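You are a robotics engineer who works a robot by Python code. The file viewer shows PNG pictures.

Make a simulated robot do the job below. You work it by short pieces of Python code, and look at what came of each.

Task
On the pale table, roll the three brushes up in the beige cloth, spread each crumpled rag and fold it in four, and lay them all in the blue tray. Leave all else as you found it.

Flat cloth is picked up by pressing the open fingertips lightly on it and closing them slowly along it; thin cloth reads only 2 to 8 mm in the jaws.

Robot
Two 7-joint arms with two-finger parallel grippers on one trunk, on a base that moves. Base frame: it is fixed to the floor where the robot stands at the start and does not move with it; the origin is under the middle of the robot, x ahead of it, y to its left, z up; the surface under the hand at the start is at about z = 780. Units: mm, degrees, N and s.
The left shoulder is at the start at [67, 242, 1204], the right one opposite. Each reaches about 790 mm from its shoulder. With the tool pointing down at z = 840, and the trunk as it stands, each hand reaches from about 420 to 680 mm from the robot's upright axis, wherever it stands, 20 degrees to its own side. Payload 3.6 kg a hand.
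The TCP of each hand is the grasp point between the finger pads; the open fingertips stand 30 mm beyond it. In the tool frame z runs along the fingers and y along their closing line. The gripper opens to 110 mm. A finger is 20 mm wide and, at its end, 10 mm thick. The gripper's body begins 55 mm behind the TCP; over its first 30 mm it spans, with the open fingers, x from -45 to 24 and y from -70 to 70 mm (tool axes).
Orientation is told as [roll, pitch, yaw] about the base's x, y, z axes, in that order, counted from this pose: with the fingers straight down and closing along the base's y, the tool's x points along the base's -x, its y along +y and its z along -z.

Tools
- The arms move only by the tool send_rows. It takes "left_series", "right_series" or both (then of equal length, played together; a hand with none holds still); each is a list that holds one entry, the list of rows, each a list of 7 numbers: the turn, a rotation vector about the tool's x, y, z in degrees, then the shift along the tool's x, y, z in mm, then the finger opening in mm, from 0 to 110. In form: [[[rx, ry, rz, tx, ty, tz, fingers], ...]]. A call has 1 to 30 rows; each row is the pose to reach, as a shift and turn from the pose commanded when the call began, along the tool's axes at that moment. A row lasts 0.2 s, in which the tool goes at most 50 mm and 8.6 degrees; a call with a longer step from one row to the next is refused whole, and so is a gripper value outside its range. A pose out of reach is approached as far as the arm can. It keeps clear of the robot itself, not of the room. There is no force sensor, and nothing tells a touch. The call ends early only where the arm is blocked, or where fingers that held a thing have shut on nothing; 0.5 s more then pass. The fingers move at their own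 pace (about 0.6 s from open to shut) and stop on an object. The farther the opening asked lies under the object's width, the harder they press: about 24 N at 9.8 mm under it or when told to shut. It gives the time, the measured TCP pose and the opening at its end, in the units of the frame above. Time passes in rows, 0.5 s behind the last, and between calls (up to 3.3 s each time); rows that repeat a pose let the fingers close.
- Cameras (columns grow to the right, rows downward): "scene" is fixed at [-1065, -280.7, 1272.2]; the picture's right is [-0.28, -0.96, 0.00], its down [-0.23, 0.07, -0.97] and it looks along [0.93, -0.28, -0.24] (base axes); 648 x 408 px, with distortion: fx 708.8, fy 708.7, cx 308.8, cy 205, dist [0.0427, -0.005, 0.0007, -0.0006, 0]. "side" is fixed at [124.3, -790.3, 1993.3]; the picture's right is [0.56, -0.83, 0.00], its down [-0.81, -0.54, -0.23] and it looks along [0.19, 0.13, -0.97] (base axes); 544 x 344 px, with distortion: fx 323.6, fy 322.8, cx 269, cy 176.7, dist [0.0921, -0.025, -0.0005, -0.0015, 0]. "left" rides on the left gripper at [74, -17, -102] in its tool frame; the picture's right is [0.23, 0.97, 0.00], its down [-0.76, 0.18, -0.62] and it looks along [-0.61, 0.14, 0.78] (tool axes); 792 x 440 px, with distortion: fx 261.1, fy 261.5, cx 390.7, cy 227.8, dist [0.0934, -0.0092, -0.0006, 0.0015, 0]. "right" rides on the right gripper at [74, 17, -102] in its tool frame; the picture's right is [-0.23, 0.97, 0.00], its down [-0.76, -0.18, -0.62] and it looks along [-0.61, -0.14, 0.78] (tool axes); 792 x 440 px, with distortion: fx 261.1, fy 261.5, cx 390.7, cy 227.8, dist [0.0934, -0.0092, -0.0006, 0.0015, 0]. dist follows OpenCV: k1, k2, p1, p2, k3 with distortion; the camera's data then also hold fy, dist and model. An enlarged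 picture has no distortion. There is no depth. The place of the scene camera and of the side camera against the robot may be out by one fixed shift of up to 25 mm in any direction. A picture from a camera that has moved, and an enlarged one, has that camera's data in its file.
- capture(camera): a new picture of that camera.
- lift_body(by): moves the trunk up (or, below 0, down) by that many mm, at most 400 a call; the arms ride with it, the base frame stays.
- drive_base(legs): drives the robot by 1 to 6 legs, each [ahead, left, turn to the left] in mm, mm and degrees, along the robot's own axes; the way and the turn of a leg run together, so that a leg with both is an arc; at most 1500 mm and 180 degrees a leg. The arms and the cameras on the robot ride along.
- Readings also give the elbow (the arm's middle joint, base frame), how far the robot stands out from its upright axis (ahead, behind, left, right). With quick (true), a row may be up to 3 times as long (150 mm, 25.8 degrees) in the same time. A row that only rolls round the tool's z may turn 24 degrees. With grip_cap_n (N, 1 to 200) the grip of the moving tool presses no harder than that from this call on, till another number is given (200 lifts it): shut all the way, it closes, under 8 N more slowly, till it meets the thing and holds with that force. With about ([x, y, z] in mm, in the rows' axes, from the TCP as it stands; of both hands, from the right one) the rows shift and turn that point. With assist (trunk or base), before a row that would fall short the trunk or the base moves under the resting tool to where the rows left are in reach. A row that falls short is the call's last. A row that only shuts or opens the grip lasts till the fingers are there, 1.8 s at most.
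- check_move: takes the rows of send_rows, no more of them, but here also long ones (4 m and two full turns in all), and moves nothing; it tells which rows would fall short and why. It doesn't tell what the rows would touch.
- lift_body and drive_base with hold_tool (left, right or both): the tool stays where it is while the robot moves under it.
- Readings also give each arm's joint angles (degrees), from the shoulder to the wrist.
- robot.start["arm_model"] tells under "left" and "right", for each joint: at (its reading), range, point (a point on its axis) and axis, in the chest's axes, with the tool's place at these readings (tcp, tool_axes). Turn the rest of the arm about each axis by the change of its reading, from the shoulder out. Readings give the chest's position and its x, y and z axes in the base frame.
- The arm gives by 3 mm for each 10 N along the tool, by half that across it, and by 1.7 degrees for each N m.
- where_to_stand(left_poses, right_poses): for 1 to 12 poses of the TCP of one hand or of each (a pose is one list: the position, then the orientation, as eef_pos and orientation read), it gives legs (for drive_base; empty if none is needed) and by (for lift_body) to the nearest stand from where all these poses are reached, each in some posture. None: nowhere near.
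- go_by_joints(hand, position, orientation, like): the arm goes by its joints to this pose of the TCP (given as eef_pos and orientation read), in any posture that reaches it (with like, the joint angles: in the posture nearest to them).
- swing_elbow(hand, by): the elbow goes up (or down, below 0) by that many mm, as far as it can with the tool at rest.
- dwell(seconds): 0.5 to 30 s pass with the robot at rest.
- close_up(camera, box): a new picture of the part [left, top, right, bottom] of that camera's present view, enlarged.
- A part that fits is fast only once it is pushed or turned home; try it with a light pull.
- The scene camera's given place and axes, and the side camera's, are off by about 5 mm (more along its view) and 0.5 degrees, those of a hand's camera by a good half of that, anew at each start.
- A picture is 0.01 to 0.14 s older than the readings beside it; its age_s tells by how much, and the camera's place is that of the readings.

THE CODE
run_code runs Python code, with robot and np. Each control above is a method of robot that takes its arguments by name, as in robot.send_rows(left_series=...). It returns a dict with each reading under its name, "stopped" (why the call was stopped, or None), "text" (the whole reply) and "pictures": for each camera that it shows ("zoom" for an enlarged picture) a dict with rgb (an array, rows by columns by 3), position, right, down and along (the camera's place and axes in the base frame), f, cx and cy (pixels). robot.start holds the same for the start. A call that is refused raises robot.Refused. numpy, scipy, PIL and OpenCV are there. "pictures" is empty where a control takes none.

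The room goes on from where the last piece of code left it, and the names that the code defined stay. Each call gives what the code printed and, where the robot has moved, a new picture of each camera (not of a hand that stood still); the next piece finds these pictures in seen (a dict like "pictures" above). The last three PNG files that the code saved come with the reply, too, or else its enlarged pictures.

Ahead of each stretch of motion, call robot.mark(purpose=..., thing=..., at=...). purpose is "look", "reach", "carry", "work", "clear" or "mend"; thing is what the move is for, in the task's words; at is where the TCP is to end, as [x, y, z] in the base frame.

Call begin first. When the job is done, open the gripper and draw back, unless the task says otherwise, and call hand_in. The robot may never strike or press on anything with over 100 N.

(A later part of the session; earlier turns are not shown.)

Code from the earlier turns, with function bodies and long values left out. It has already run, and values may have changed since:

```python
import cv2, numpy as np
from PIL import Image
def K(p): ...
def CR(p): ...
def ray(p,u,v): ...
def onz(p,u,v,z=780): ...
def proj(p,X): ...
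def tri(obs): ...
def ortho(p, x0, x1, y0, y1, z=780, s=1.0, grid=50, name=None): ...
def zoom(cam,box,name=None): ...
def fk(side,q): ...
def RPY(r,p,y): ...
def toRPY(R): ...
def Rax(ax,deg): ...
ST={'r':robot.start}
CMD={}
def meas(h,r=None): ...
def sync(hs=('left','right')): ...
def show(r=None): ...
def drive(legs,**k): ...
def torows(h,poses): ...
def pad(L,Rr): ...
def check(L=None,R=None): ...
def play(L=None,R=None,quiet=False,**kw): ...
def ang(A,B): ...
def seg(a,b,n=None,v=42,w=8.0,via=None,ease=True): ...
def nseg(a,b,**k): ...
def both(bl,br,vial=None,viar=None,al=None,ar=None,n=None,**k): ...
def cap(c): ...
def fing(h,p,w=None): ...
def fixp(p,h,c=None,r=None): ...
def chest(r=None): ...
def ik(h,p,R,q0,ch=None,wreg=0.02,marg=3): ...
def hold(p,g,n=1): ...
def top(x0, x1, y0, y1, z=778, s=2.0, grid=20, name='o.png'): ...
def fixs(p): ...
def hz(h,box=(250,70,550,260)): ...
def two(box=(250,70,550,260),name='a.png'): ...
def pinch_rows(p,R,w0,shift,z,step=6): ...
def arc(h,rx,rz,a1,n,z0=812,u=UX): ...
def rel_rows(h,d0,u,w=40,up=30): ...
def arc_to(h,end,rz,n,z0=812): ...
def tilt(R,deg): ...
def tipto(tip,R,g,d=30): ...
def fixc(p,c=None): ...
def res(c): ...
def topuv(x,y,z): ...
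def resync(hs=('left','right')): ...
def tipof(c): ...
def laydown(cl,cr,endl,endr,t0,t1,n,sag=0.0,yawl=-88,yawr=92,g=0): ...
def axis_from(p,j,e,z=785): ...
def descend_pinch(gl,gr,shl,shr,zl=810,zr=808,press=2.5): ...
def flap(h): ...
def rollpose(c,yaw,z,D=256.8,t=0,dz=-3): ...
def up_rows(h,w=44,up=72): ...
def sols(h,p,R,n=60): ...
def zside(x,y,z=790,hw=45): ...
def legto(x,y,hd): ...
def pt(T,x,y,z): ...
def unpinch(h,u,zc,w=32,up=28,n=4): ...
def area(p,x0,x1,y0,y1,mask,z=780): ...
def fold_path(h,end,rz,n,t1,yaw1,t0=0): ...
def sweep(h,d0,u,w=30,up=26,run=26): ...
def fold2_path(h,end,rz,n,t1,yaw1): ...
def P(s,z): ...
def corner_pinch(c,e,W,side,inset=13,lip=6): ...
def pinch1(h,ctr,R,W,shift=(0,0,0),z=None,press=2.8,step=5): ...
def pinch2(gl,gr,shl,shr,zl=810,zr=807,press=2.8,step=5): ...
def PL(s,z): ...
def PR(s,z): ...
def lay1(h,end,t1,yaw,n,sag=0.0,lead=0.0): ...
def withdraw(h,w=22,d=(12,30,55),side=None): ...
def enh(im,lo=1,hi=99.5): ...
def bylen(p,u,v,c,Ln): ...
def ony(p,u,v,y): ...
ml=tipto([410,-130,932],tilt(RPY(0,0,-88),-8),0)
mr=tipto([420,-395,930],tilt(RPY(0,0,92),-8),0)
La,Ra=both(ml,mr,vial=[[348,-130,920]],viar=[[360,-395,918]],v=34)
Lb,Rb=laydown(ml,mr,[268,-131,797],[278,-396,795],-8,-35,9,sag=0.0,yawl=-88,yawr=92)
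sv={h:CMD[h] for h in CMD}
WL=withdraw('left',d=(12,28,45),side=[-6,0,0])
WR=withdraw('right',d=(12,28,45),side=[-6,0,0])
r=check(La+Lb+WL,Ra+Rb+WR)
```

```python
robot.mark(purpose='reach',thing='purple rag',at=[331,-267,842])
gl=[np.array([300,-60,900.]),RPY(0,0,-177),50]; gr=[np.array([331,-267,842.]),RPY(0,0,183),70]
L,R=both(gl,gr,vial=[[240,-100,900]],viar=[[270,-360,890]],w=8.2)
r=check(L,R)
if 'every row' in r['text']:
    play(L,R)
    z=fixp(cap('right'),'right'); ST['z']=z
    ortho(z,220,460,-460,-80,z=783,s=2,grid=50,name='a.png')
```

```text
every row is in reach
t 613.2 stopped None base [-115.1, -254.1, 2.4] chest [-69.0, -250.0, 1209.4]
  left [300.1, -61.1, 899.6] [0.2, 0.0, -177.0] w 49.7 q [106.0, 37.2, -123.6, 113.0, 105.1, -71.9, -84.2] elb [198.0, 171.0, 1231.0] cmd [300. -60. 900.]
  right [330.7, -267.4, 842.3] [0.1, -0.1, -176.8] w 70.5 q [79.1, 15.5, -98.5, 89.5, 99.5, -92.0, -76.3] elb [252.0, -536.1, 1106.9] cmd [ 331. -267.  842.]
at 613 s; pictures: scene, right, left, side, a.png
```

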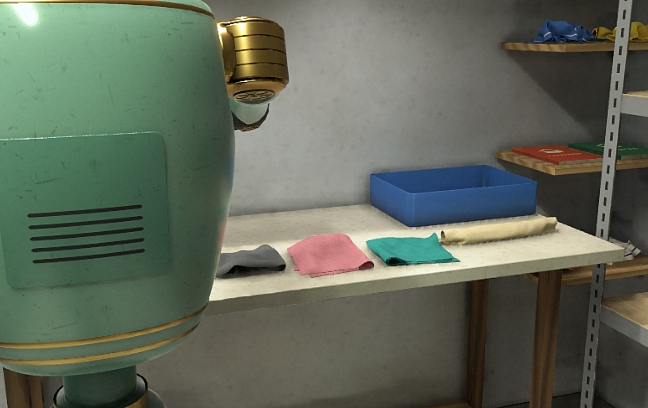

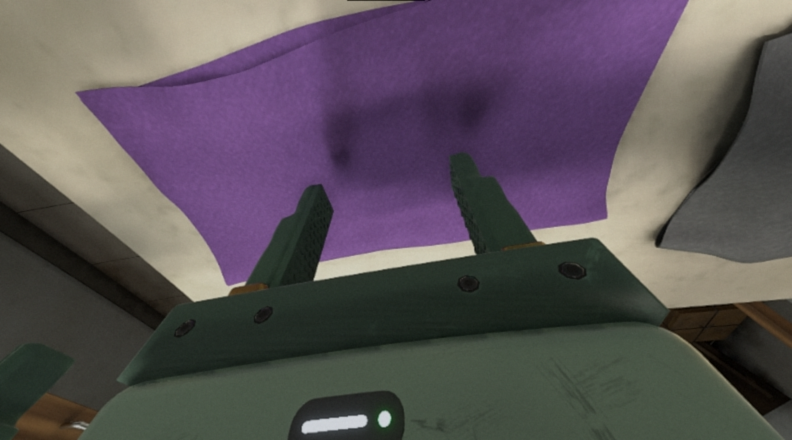

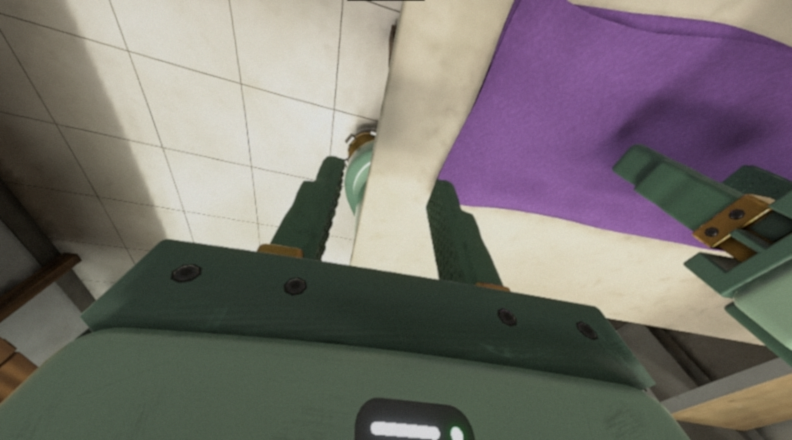

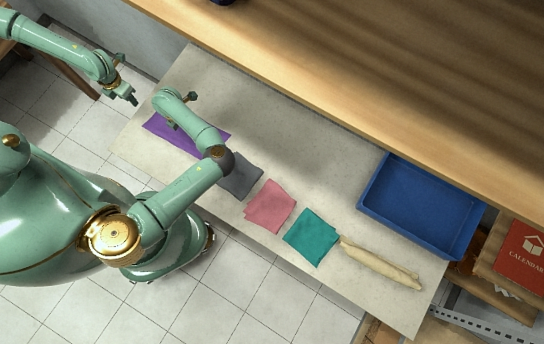

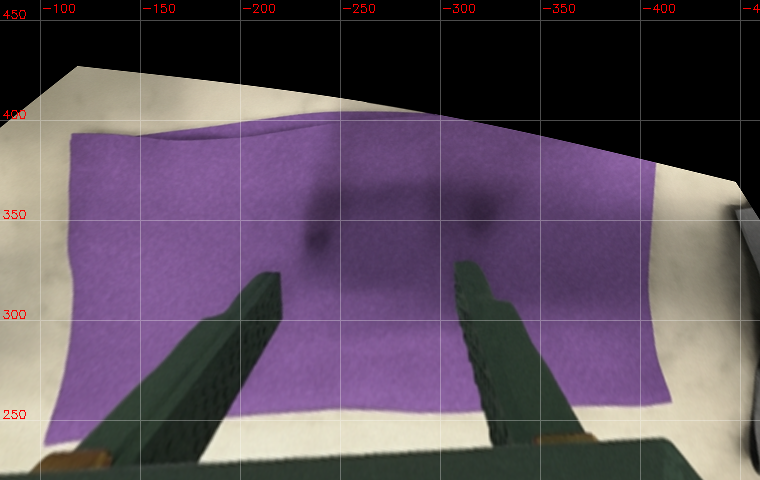

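```python
robot.mark(purpose='work',thing='purple rag',at=[329,-262,812])
pinch1('right',[329,-262],RPY(0,0,182.5),70,z=810,step=7)
z=hz('right',(120,0,660,330)); Image.fromarray(z['rgb']).save('a.png')
if ST['r']['right_grip_width']>2.5:
    robot.mark(purpose='work',thing='purple rag',at=[329,-262,945])
    g=[np.array([329,-262,945.]),RPY(0,0,182.5),0]
    play(None,seg(CMD['right'],g,v=30))
    z=hz('right',(200,0,600,280)); Image.fromarray(z['rgb']).save('b.png'); ST['z']=z
    zl=hz('left',(500,40,792,300)); Image.fromarray(zl['rgb']).save('c.png')
```

```text
right touch 811.2 cmd 810
t 618.6 stopped None base [-115.0, -254.1, 2.4] chest [-69.2, -249.9, 1209.4]
  left [299.6, -60.8, 900.4] [0.2, 0.1, -177.0] w 49.7 q [106.1, 37.3, -123.6, 113.1, 105.1, -71.9, -84.1] elb [196.9, 171.0, 1231.1] cmd [300. -60. 900.]
  right [329.4, -261.8, 811.0] [-0.2, 0.3, -177.6] w 3.8 q [75.3, 13.8, -99.0, 85.5, 94.9, -88.9, -77.9] elb [246.0, -527.0, 1086.0] cmd [ 329.  -262.   808.4]
t 620.2 stopped None base [-115.1, -254.1, 2.4] chest [-68.9, -250.0, 1209.4]
  left [299.8, -60.8, 900.3] [0.2, 0.1, -177.0] w 49.7 q [106.1, 37.3, -123.6, 113.1, 105.1, -71.9, -84.1] elb [196.9, 171.0, 1231.1] cmd [300. -60. 900.]
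  right [328.9, -262.8, 944.8] [0.1, 0.1, -177.5] w 3.8 q [91.1, 17.0, -95.5, 97.5, 114.0, -100.7, -68.0] elb [266.0, -543.1, 1171.2] cmd [ 329. -262.  945.]
at 621 s; pictures: scene, right, side, a.png, b.png, c.png
```

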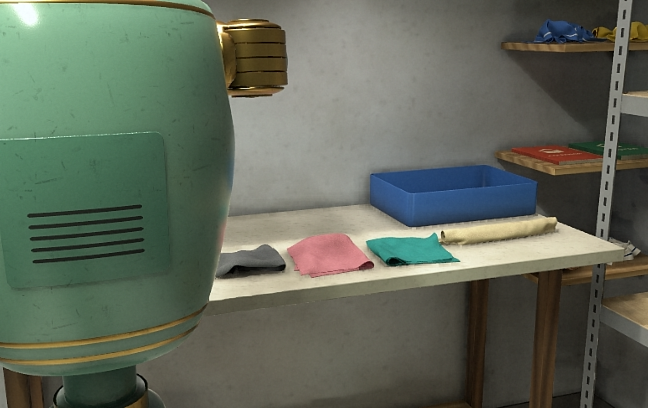

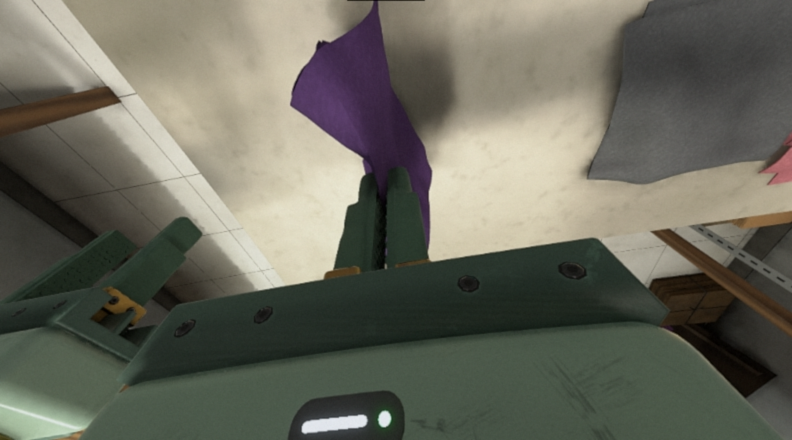

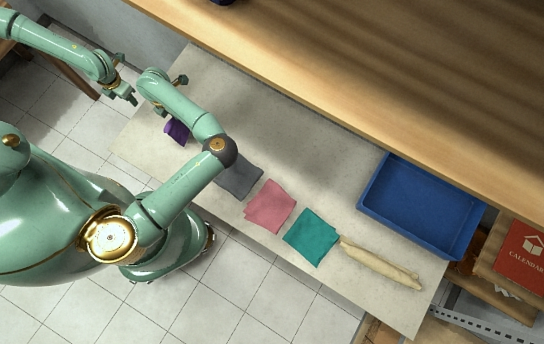

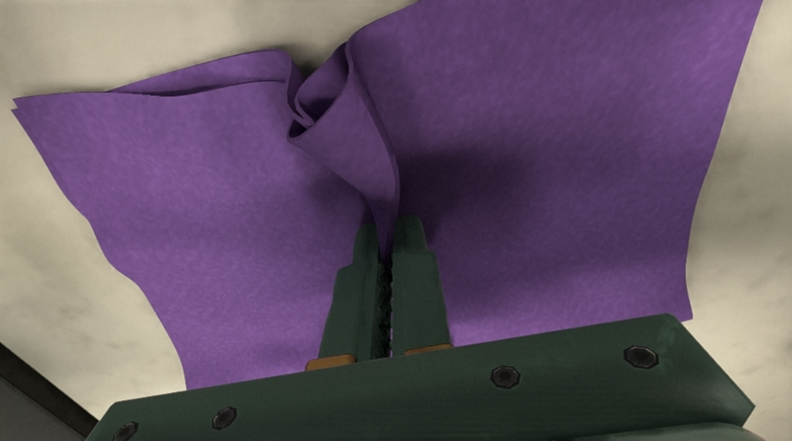

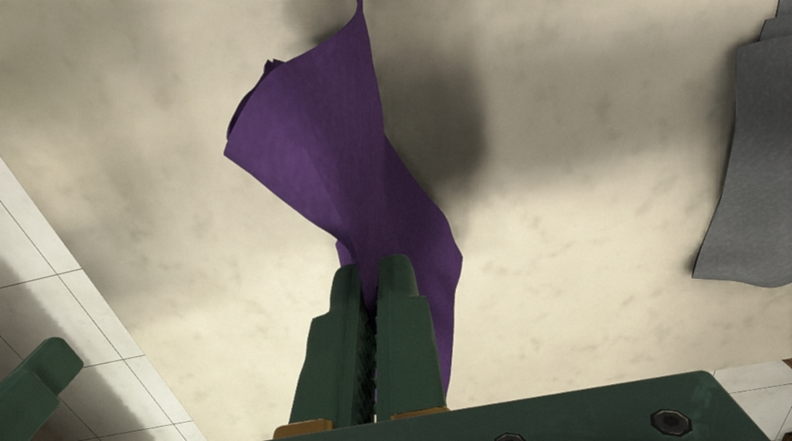

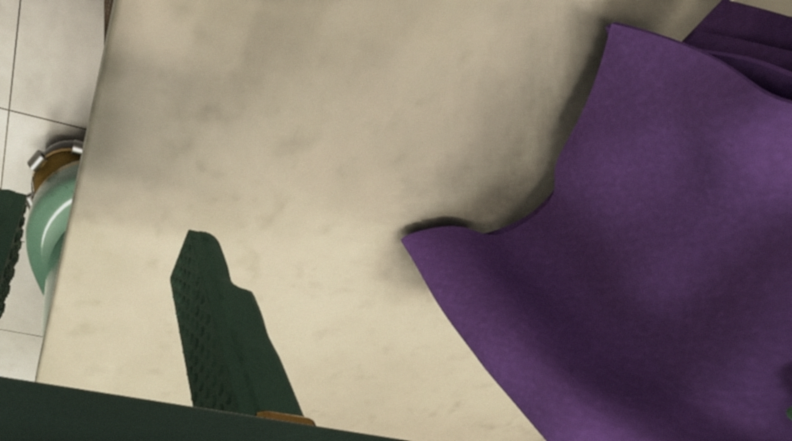

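```python
a=cap('left');Image.fromarray(a['rgb']).save('a.png')
T=zside(329,-262,850,35);Image.fromarray(T['rgb']).save('b.png')
F=lay1('right',[325,-385,802],40,(180,2.5),9)
r=check(None,F)
```

```text
every row is in reach
at 622 s; pictures: scene, side, a.png, b.png
```

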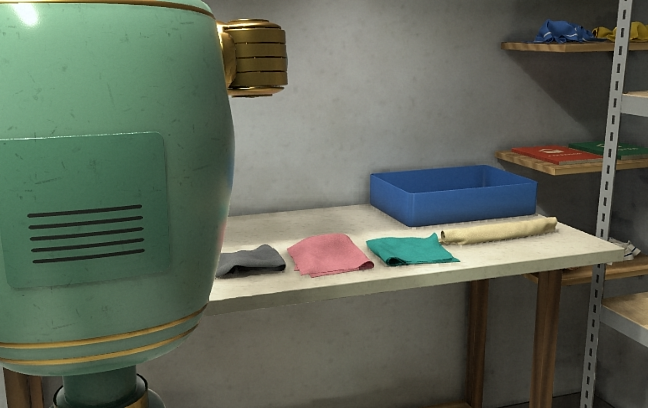

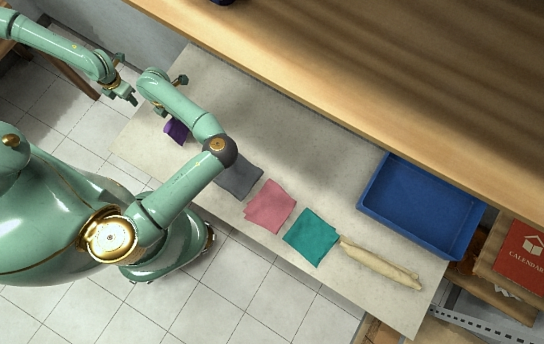

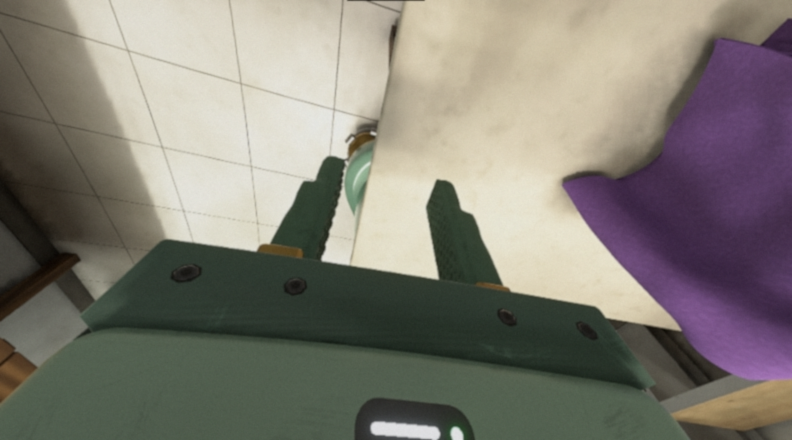

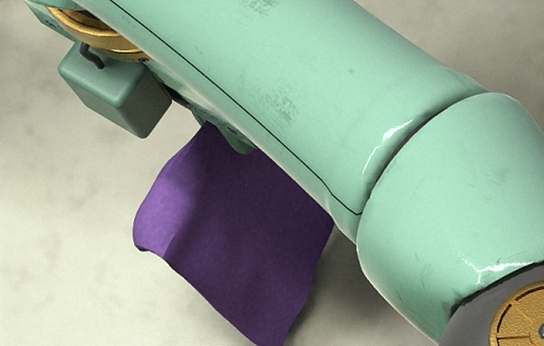

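```python
F=lay1('right',[325,-394,802],40,(180,2.5),9,sag=-0.25)
r=check(None,F)
if 'every row' in r['text']:
    robot.mark(purpose='work',thing='purple rag',at=F[-1][0].round().tolist())
    play(None,F)
    z=hz('right',(200,0,600,280)); Image.fromarray(z['rgb']).save('a.png'); ST['z']=z
    top(200,450,-480,-200,z=790,s=3,grid=50)
```

```text
every row is in reach
t 623.8 stopped None base [-115.1, -254.1, 2.4] chest [-68.8, -250.1, 1209.4]
  left [299.8, -60.9, 900.2] [0.2, 0.1, -177.0] w 49.7 q [106.1, 37.3, -123.6, 113.1, 105.1, -71.9, -84.1] elb [196.9, 171.0, 1231.1] cmd [300. -60. 900.]
  right [326.1, -414.2, 824.6] [-40.1, 0.0, -177.6] w 3.8 q [53.0, 52.6, -73.7, 96.6, 114.2, -58.3, -138.9] elb [123.9, -715.9, 1065.0] cmd [ 325.8 -413.3  825. ]
at 624 s; pictures: scene, right, side, a.png, o.png
```

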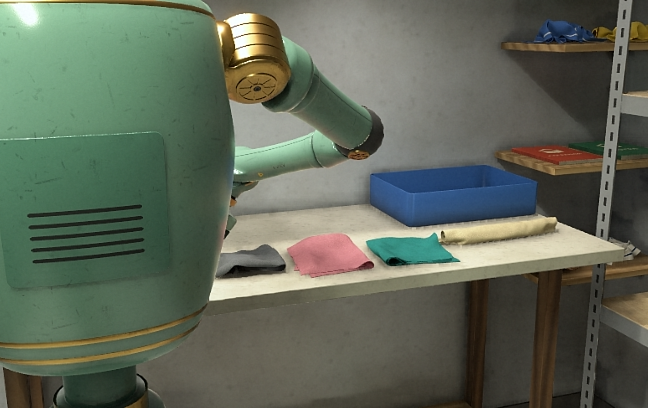

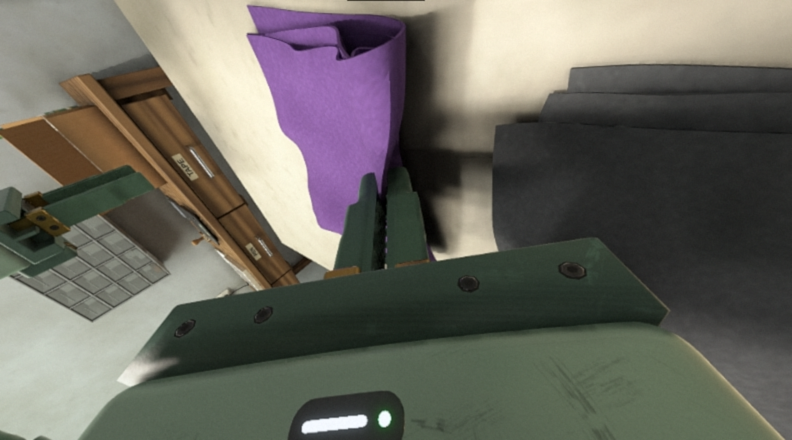

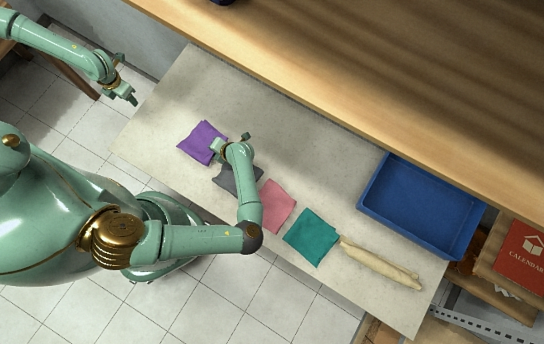

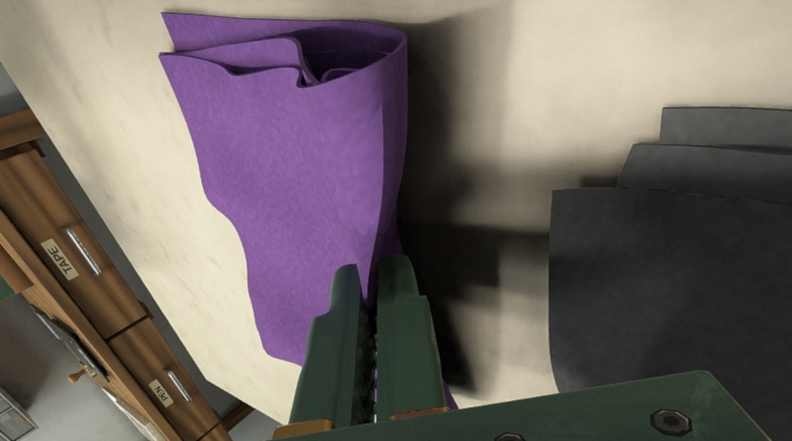

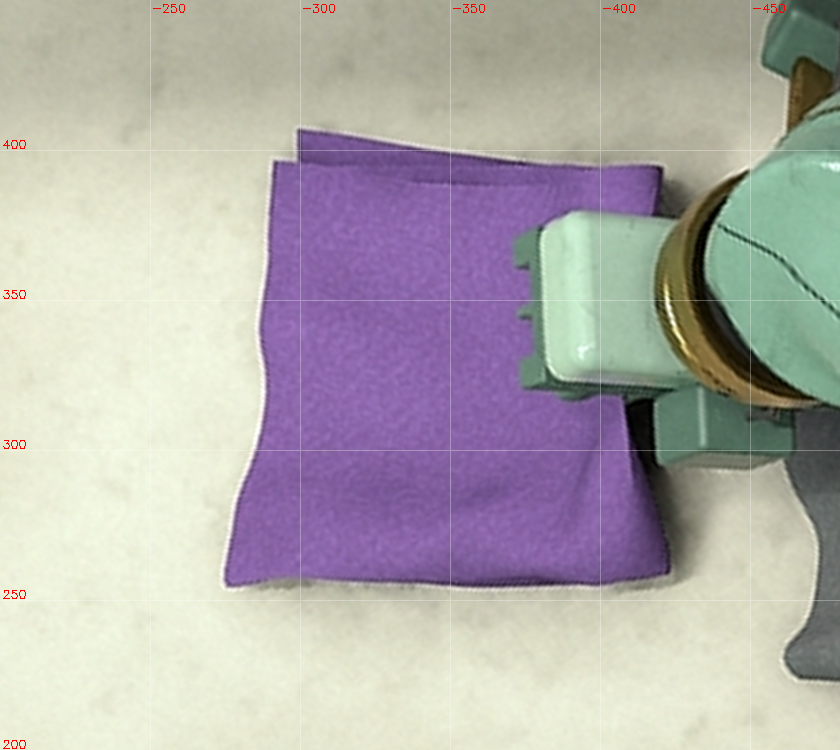

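```python
print(chest())
print({k:v for k,v in ST['r'].items() if k not in('pictures','text')})
top(380,720,-1360,-900,z=880,s=2,grid=20,name='a.png')
top(140,420,-1320,-430,z=790,s=1.6,grid=50,name='b.png')
Image.fromarray(zoom('scene',[340,140,648,290])['rgb']).save('c.png')
```

```text
(array([ -68.8, -250.1, 1209.4]), array([[ 0.9911, -0.0365,  0.1283],
       [ 0.0362,  0.9993,  0.0047],
       [-0.1283,  0.    ,  0.9917]]))
{'stopped': None, 't': 623.8, 'left_eef_pos': [299.8, -60.9, 900.2], 'left_orientation': [0.2, 0.1, -177.0], 'left_grip_width': 49.7, 'left_joint angles': [106.1, 37.3, -123.6, 113.1, 105.1, -71.9, -84.1], 'left_elbow': [196.9, 171.0, 1231.1], 'right_eef_pos': [326.1, -414.2, 824.6], 'right_orientation': [-40.1, 0.0, -177.6], 'right_grip_width': 3.8, 'right_joint angles': [53.0, 52.6, -73.7, 96.6, 114.2, -58.3, -138.9], 'right_elbow': [123.9, -715.9, 1065.0], "right joints allow a turn about the tool's z of": [350.0, -30.0], 'trunk travel left (down, up)': [-322.0, 441.0], 'robot x, y, heading': [-115.1, -254.1, 2.4], 'stands out': [540.0, 310.0, 480.0, 550.0], 'chest position': [-68.8, -250.1, 1209.4], 'chest axes': [[0.9911, 0.0362, -0.1283], [-0.0365, 0.9993, 0.0], [0.1283, 0.0047, 0.9917]]}
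at 624 s; pictures: a.png, b.png, c.png
```

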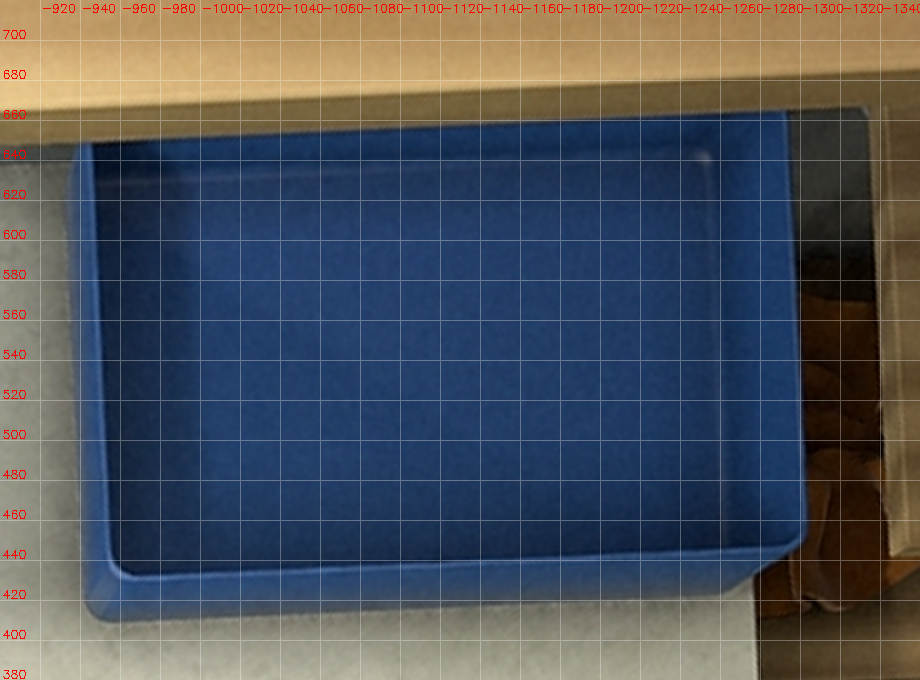

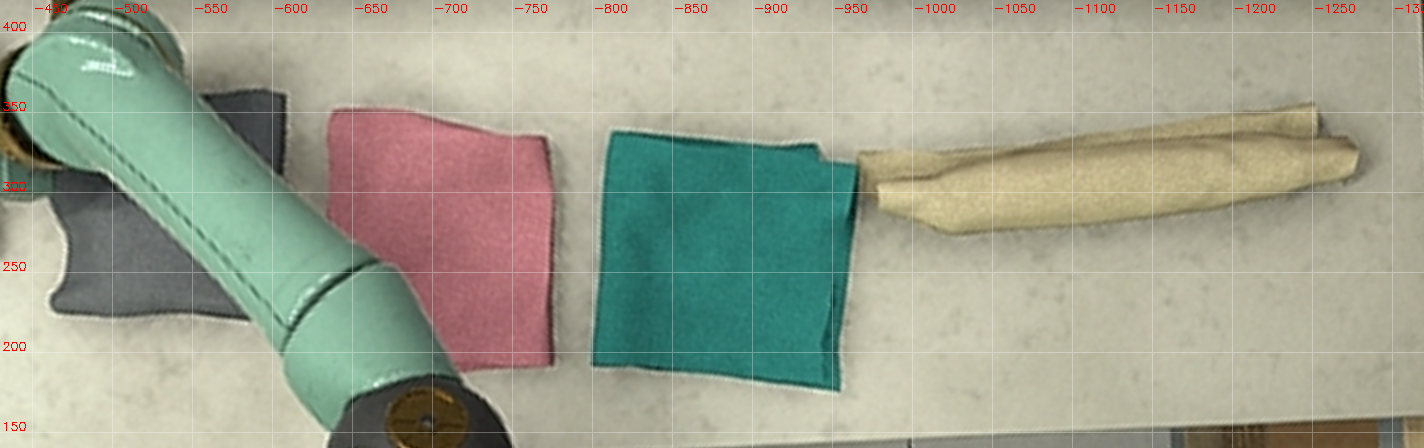

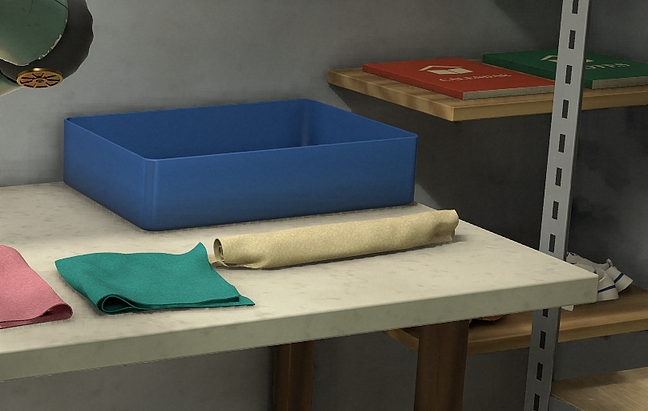

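```python
Sc=fixc(zoom('scene',[340,140,648,290]));Sf=fixc(cap('scene'))
Tt=zside(520,-1200,880,95);Image.fromarray(Tt['rgb']).resize((1088,688),Image.LANCZOS).save('a.png')
Image.fromarray(Sc['rgb']).resize((1296,822),Image.LANCZOS).save('b.png')
Su=fixc(zoom('scene',[448,0,648,126]));Image.fromarray(Su['rgb']).save('c.png');print(Tt['rgb'].shape,Sc['rgb'].shape,Su['rgb'].shape)
```

```text
(346, 544, 3) (411, 648, 3) (411, 648, 3)
at 624 s; pictures: a.png, b.png, c.png
```

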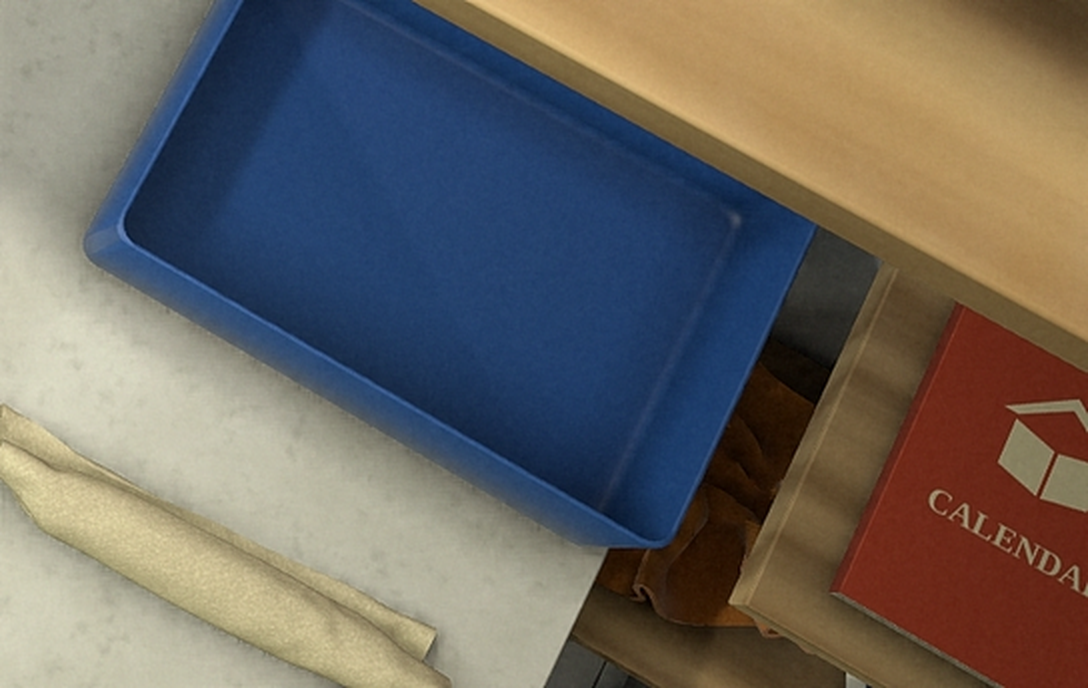

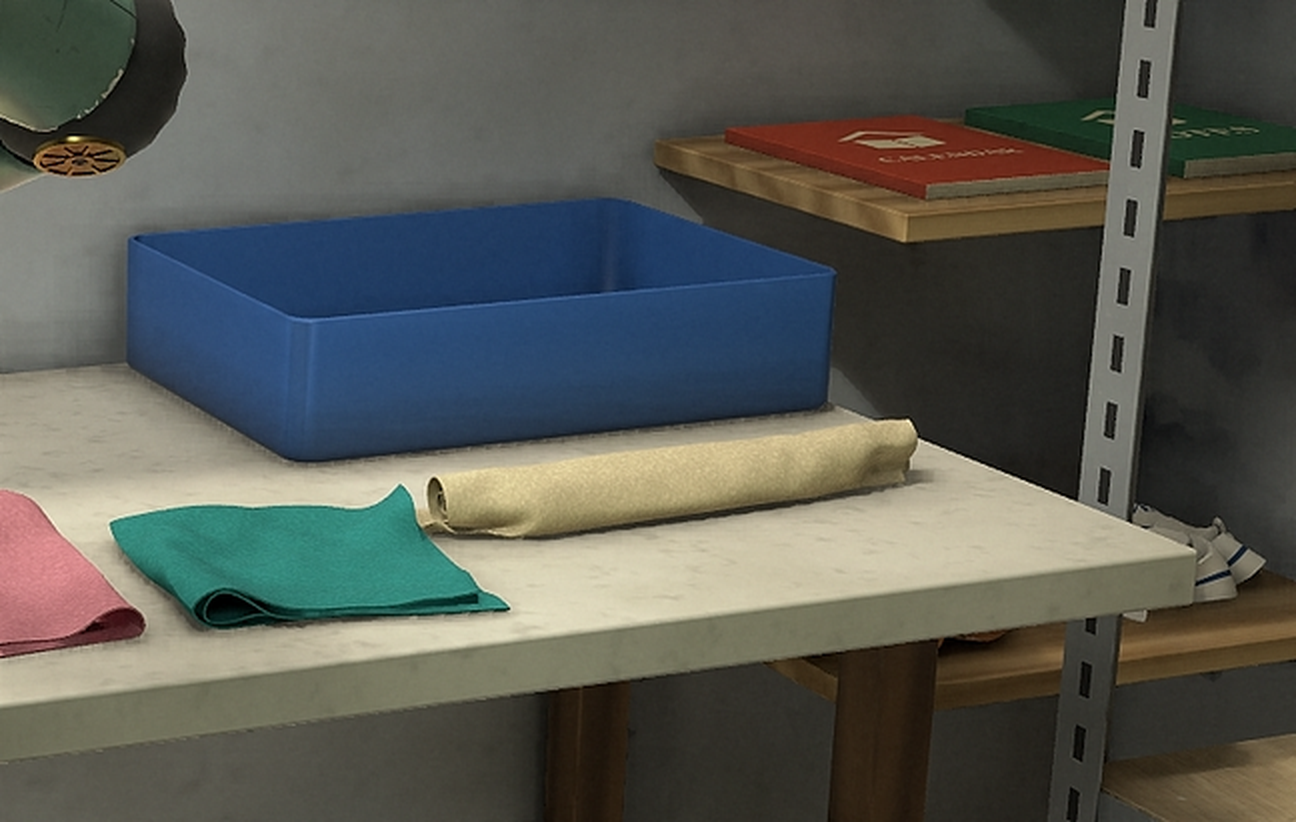

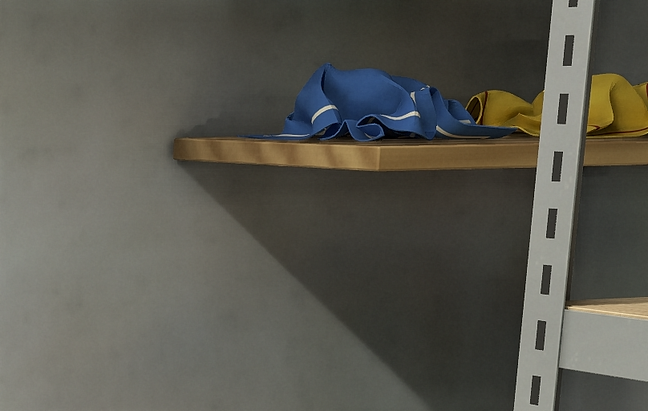

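```python
def t2(a,b): return tri([(Tt,a[0]/2,a[1]/1.988),(Sc,b[0]/2,b[1]/2)])
for nm,a,b in[('NL rim',(125,236),(300,320)),('NR rim',(665,546),(833,271)),('NL foot',(88,258),(300,461)),('shelf',(746,607),(908,213)),('book',(835,597),(927,183))]:
    X,e=t2(a,b);print(nm,X.round(),e)
for z in(870,880): print(z,'FL',onz(Sc,133/2,237/2,z).round(),'FR',onz(Sc,608/2,199/2,z).round(),'NL',onz(Sc,150,160,z).round(),'NR',onz(Sc,833/2,271/2,z).round())
print('floor FR',onz(Tt,738/2,219/1.988,783).round())
Xs=t2((746,607),(908,213))[0]
o=np.array(Su['position']);
for v in(146,171):
    d=ray(Su,380,v);print('upper shelf',(o+d*(Xs[0]-o[0])/d[0]).round())
o=np.array(Sc['position'])
print('wall at tray',onz(Sc,30,368/2,778).round())
```

```text
NL rim [ 436. -963.  870.] [0.7, 0.7]
NR rim [  451. -1309.   872.] [3.0, 3.0]
NL foot [ 434. -965.  789.] [0.3, 0.3]
shelf [  435. -1345.   907.] [4.3, 4.3]
book [  464. -1376.   919.] [4.4, 4.4]
870 FL [ 681. -958.  870.] FR [  706. -1309.   870.] NL [ 435. -962.  870.] NR [  460. -1319.   870.]
880 FL [ 634. -940.  880.] FR [  659. -1281.   880.] NL [ 395. -944.  880.] NR [  420. -1291.   880.]
floor FR [  688. -1295.   783.]
upper shelf [  435. -1349.  1208.]
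upper shelf [  435. -1351.  1190.]
wall at tray [ 719. -924.  778.]
at 624 s; pictures: none, as the robot has not moved
```

```python
def chest_at(x,y,hd,z=1209):
    Rz=Rax([0,0,1],hd); return np.array([x,y,z])+Rz@np.array([46.5,2,0]), Rz@Rax([0,1,0],7.37)
def RT(t,yw=2.5): return Rax([0,0,1],yw)@Rax([1,0,0],t)@RPY(0,0,180)
def simpath(h,poses,q,ch,verbose=False):
    worst=0;ymin=0;zmin=1e4;out=[]
    for a,b in zip(poses[:-1],poses[1:]):
        for x in seg(a,b,v=60,w=12,ease=False):
            q,e,el=ik(h,x[0],x[1],q,ch); worst=max(worst,e); ymin=min(ymin,el[1]); zmin=min(zmin,el[2])
        if verbose: print(tipof(b).round(),q.round(),round(e,1),el.round())
    return q,worst,ymin,zmin
for base in[(-60,-800,10),(-60,-820,15),(-80,-800,15),(-40,-800,5)]:
    ch=chest_at(*base);print(base)
    P=[tipto([400,-950,1025],RT(0),0),tipto([570,-985,1025],RT(0),0),tipto([570,-985,925],RT(0),0),tipto([574,-1110,806],RT(35),0),tipto([560,-1110,960],RT(10),0),
       tipto([296,-590,900],RT(0),0),tipto([296,-590,782],RT(0),0),tipto([350,-700,1025],RT(0),0),tipto([580,-1270,1025],RT(-10),0),tipto([580,-1270,925],RT(-10),0),tipto([576,-1150,806],RT(-35),0),tipto([560,-1100,960],RT(-10),0),
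       tipto([264,-760,900],RT(0),0),tipto([264,-760,782],RT(0),0),tipto([260,-820,782],RT(0),0),tipto([300,-850,1025],RT(0),0)]
    q,e,_=ik('right',P[0][0],P[0][1],np.array([95,17,-95,95,115,-100,-70.]),ch)
    print(simpath('right',P,q,ch,verbose=True)[1:])
```

```text
(-60, -800, 10)
[ 570. -985. 1025.] [ 101.   39.  -89.   69.  130. -115. -104.] 0.0 [  333. -1150.  1225.]
[ 570. -985.  925.] [  90.   38.  -89.   69.  118. -102. -111.] 0.0 [  333. -1148.  1174.]
[  574. -1110.   806.] [  64.   31.  -12.   18.   94. -107. -169.] 8.7 [  310. -1137.  1081.]
[  560. -1110.   960.] [  63.   44.  -29.   68.  115. -137. -114.] 0.0 [  287. -1192.  1096.]
[ 296. -590.  900.] [  68.  -15.  -74.   76.  103. -130.  -43.] 0.0 [ 284. -874. 1068.]
[ 296. -590.  782.] [  57.  -16.  -79.   63.   81. -109.  -62.] 0.0 [ 251. -875. 1023.]
[ 350. -700. 1025.] [  91.    7.  -76.   96.  132. -131.  -38.] 0.0 [ 355. -981. 1178.]
[  580. -1270.  1025.] [  82.   49.  -44.   48.   99. -136. -135.] 0.0 [  299. -1205.  1169.]
[  580. -1270.   925.] [  71.   48.  -44.   46.   89. -117. -145.] 0.0 [  291. -1204.  1128.]
[  576. -1150.   806.] [  63.   30.  -61.   50.   66. -113. -118.] 0.0 [  306. -1117.  1058.]
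[  560. -1100.   960.] [  73.   45.  -53.   74.  110. -137. -102.] 0.0 [  302. -1185.  1123.]
[ 264. -760.  900.] [  71.   17.  -82.  119.  112. -127.  -29.] 0.0 [  329. -1038.  1072.]
[ 264. -760.  782.] [  54.   17.  -84.  108.   87. -116.  -47.] 0.0 [  278. -1049.   998.]
[ 260. -820.  782.] [  52.   28.  -84.  118.   85. -115.  -48.] 0.0 [  269. -1109.  1003.]
[ 300. -850. 1025.] [  93.   35.  -78.  129.  137. -124.  -35.] 0.0 [  340. -1132.  1193.]
(np.float64(8.695583664800058), np.float64(-1228.5677058408264), np.float64(997.6725730329097))
(-60, -820, 15)
[ 570. -985. 1025.] [ 102.   46.  -90.   76.  130. -115.  -99.] 0.0 [  348. -1169.  1226.]
[ 570. -985.  925.] [  90.   45.  -90.   75.  118. -101. -106.] 0.0 [  348. -1167.  1178.]
[  574. -1110.   806.] [  63.   47.  -63.   30.  141.  -94. -169.] 0.0 [  313. -1184.  1087.]
[  560. -1110.   960.] [  82.   63.  -72.   76.  125. -106. -123.] 0.0 [  291. -1249.  1171.]
[ 296. -590.  900.] [  86.  -10.  -93.   76.  112. -104.  -47.] 0.0 [ 329. -877. 1143.]
[ 296. -590.  782.] [ 72. -13. -99.  64.  96. -92. -59.] 0.0 [ 298. -870. 1076.]
[ 350. -700. 1025.] [ 103.   12.  -90.   97.  132. -110.  -46.] 0.0 [ 374. -988. 1240.]
[  580. -1270.  1025.] [  95.   64.  -79.   59.  117. -122. -132.] 0.0 [  292. -1251.  1207.]
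[  580. -1270.   925.] [  83.   63.  -80.   58.  109. -103. -140.] 0.0 [  291. -1249.  1172.]
[  576. -1150.   806.] [  75.   41.  -93.   59.   88. -105. -107.] 0.0 [  340. -1149.  1107.]
[  560. -1100.   960.] [  90.   57.  -84.   81.  117. -116. -105.] 0.0 [  317. -1221.  1185.]
[ 264. -760.  900.] [  86.   19.  -97.  120.  109. -104.  -32.] 0.0 [  373. -1027.  1145.]
[ 264. -760.  782.] [  71.   18. -102.  109.   88.  -96.  -42.] 0.0 [  345. -1031.  1065.]
[ 260. -820.  782.] [  70.   29. -104.  119.   84.  -96.  -42.] 0.0 [  342. -1089.  1069.]
[ 300. -850. 1025.] [ 107.   39.  -92.  131.  133. -107.  -41.] 0.0 [  360. -1133.  1249.]
(np.float64(0.03543401518609572), np.float64(-1263.135635439159), np.float64(1064.5298352755149))
(-80, -800, 15)
[ 570. -985. 1025.] [ 101.   45.  -89.   69.  130. -116. -105.] 0.0 [  330. -1145.  1223.]
[ 570. -985.  925.] [  90.   44.  -89.   68.  118. -101. -112.] 0.0 [  330. -1143.  1176.]
[  574. -1110.   806.] [  61.   36.   -7.   18.   93. -107. -169.] 11.8 [  307. -1132.  1080.]
[  560. -1110.   960.] [  60.   48.  -23.   66.  114. -138. -115.] 0.0 [  286. -1182.  1096.]
[ 296. -590.  900.] [  67.   -9.  -70.   79.  103. -133.  -41.] 0.0 [ 284. -873. 1061.]
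[ 296. -590.  782.] [  57.  -10.  -75.   67.   81. -112.  -61.] 0.0 [ 251. -876. 1015.]
[ 350. -700. 1025.] [  90.   14.  -74.   98.  133. -133.  -37.] 0.0 [ 355. -980. 1173.]
[  580. -1270.  1025.] [  81.   54.  -41.   45.   96. -134. -138.] 0.0 [  300. -1194.  1173.]
[  580. -1270.   925.] [  70.   53.  -42.   43.   89. -115. -148.] 0.0 [  292. -1193.  1133.]
[  576. -1150.   806.] [  61.   36.  -58.   49.   66. -112. -119.] 0.0 [  305. -1112.  1060.]
[  560. -1100.   960.] [  71.   50.  -50.   73.  110. -136. -104.] 0.0 [  299. -1180.  1126.]
[ 264. -760.  900.] [  69.   23.  -79.  121.  113. -127.  -29.] 0.0 [  327. -1038.  1072.]
[ 264. -760.  782.] [  52.   23.  -81.  110.   87. -116.  -47.] 0.0 [  277. -1049.   999.]
[ 260. -820.  782.] [  50.   34.  -80.  119.   85. -114.  -49.] 0.0 [  267. -1109.  1007.]
[ 300. -850. 1025.] [  92.   42.  -75.  130.  138. -126.  -35.] 0.0 [  335. -1132.  1189.]
(np.float64(11.799516406705363), np.float64(-1221.8762128055123), np.float64(999.0377129008518))
(-40, -800, 5)
[ 570. -985. 1025.] [ 101.   33.  -89.   69.  130. -115. -103.] 0.0 [  335. -1153.  1225.]
[ 570. -985.  925.] [  90.   32.  -89.   68.  118. -102. -110.] 0.0 [  335. -1151.  1173.]
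[  574. -1110.   806.] [  66.   27.  -18.   17.   96. -106. -169.] 6.6 [  312. -1142.  1082.]
[  560. -1110.   960.] [  66.   40.  -35.   68.  115. -136. -113.] 0.0 [  288. -1200.  1098.]
[ 296. -590.  900.] [  71.  -20.  -80.   74.  104. -124.  -45.] 0.0 [ 290. -877. 1085.]
[ 296. -590.  782.] [  62.  -20.  -90.   62.   86. -102.  -62.] 2.9 [ 264. -879. 1042.]
[ 350. -700. 1025.] [  95.    2.  -81.   94.  131. -123.  -43.] 0.0 [ 356. -986. 1200.]
[  580. -1270.  1025.] [  87.   46.  -56.   50.  105. -132. -134.] 0.0 [  296. -1221.  1180.]
[  580. -1270.   925.] [  76.   46.  -57.   48.   95. -114. -143.] 0.0 [  289. -1218.  1138.]
[  576. -1150.   806.] [  68.   27.  -73.   50.   72. -111. -116.] 0.0 [  313. -1125.  1070.]
[  560. -1100.   960.] [  79.   41.  -64.   74.  112. -131. -103.] 0.0 [  305. -1197.  1140.]
[ 264. -760.  900.] [  76.   11.  -89.  118.  111. -120.  -31.] 0.0 [  339. -1038.  1094.]
[ 264. -760.  782.] [  60.   12.  -93.  107.   88. -111.  -46.] 0.0 [  294. -1047.  1016.]
[ 260. -820.  782.] [  59.   23.  -93.  117.   86. -110.  -47.] 0.0 [  287. -1108.  1020.]
[ 300. -850. 1025.] [  98.   29.  -82.  128.  135. -118.  -38.] 0.0 [  343. -1134.  1212.]
(np.float64(6.609027963398978), np.float64(-1241.4310760864507), np.float64(1015.7889521737253))
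at 624 s; pictures: none, as the robot has not moved
```

```python
g=tipto([390,-450,1030],RPY(0,0,170),0)
S=seg(CMD['right'],g,via=[[325,-330,930],[330,-330,1040]],v=40)
r=check(None,S);print(len(S))
if 'every row' in r['text']:
    robot.mark(purpose='carry',thing='purple rag',at=[574,-1124,832])
    play(None,S)
    z=hz('right',(200,0,600,280)); Image.fromarray(z['rgb']).save('a.png')
    T=zside(390,-450,960,45);Image.fromarray(T['rgb']).save('b.png')
```

```text
every row is in reach
9
t 626.3 stopped None base [-115.1, -254.1, 2.4] chest [-68.4, -250.0, 1207.7]
  left [299.8, -60.8, 900.2] [0.2, 0.1, -177.0] w 49.7 q [106.4, 37.4, -123.5, 113.4, 105.3, -72.1, -84.0] elb [197.0, 171.8, 1230.0] cmd [300. -60. 900.]
  right [389.5, -451.3, 1060.0] [0.0, 0.1, 170.1] w 3.8 q [104.0, 44.1, -90.8, 99.4, 132.6, -113.6, -75.2] elb [208.9, -678.0, 1232.8] cmd [ 390. -450. 1060.]
at 627 s; pictures: scene, right, side, a.png, b.png
```

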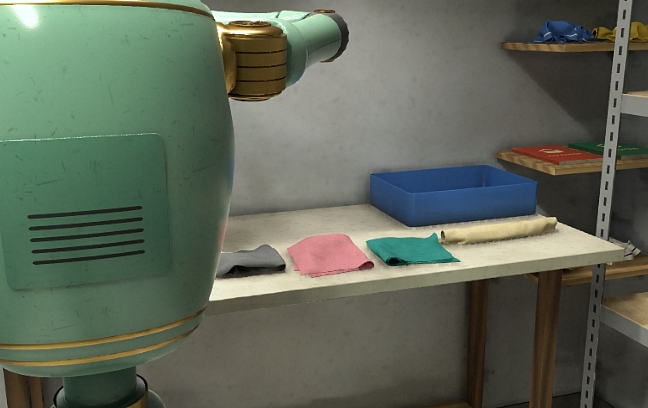

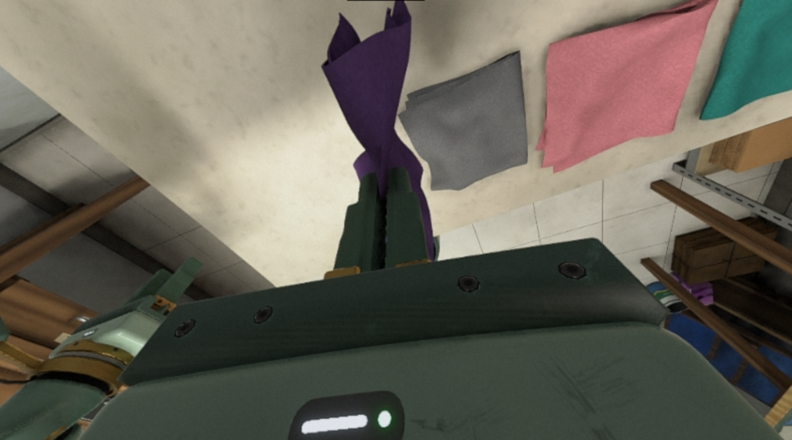

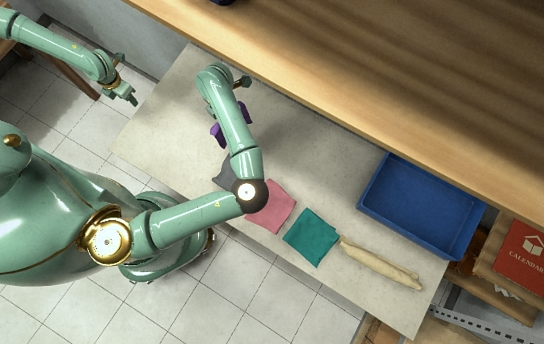

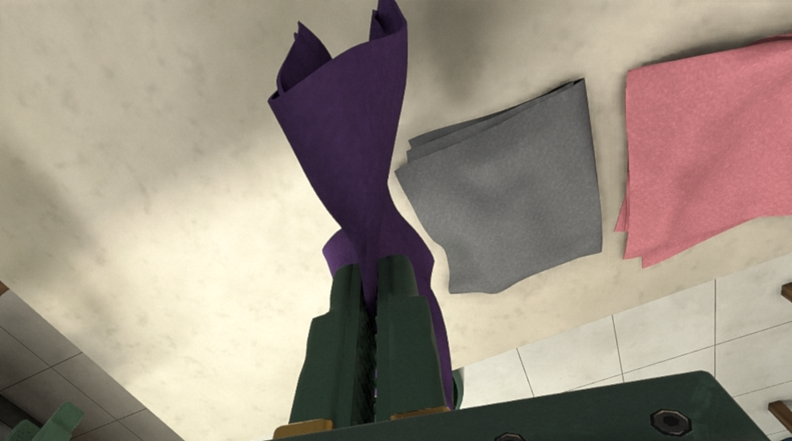

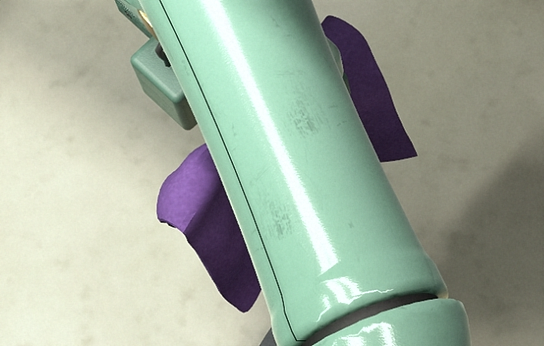

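```python
def arcto(x,y,hd):
    a,l,t=legto(x,y,hd); th=np.radians(t)
    if abs(th)<1e-3: return [a,l,t]
    V=np.array([[np.sin(th),-(1-np.cos(th))],[1-np.cos(th),np.sin(th)]])/th
    v=np.linalg.solve(V,[a,l]); return [float(v[0]),float(v[1]),float(t)]
lg=arcto(-52,-820,15);print(lg)
robot.mark(purpose='carry',thing='purple rag',at=[574,-1124,832])
drive([lg])
a=cap('right');Image.fromarray(a['rgb']).save('a.png')
```

```text
[-23.271398478325242, -570.0812930958796, 12.6]
t 630.7 stopped None base [-61.8, -802.7, 14.6] chest [-11.5, -792.3, 1207.7]
  left [306.2, -527.0, 900.2] [0.1, 0.0, -164.3] w 49.7 q [106.4, 37.4, -123.6, 113.4, 105.3, -72.1, -83.9] elb [155.1, -320.9, 1230.0] cmd [ 306.2 -527.   900.2]
  right [479.4, -888.2, 1059.3] [-0.2, 0.0, -177.3] w 3.8 q [104.0, 44.1, -90.7, 99.3, 132.6, -113.5, -75.3] elb [353.0, -1148.3, 1233.0] cmd [ 479.4 -888.2 1059.3]
at 631 s; pictures: scene, right, left, side, a.png
```

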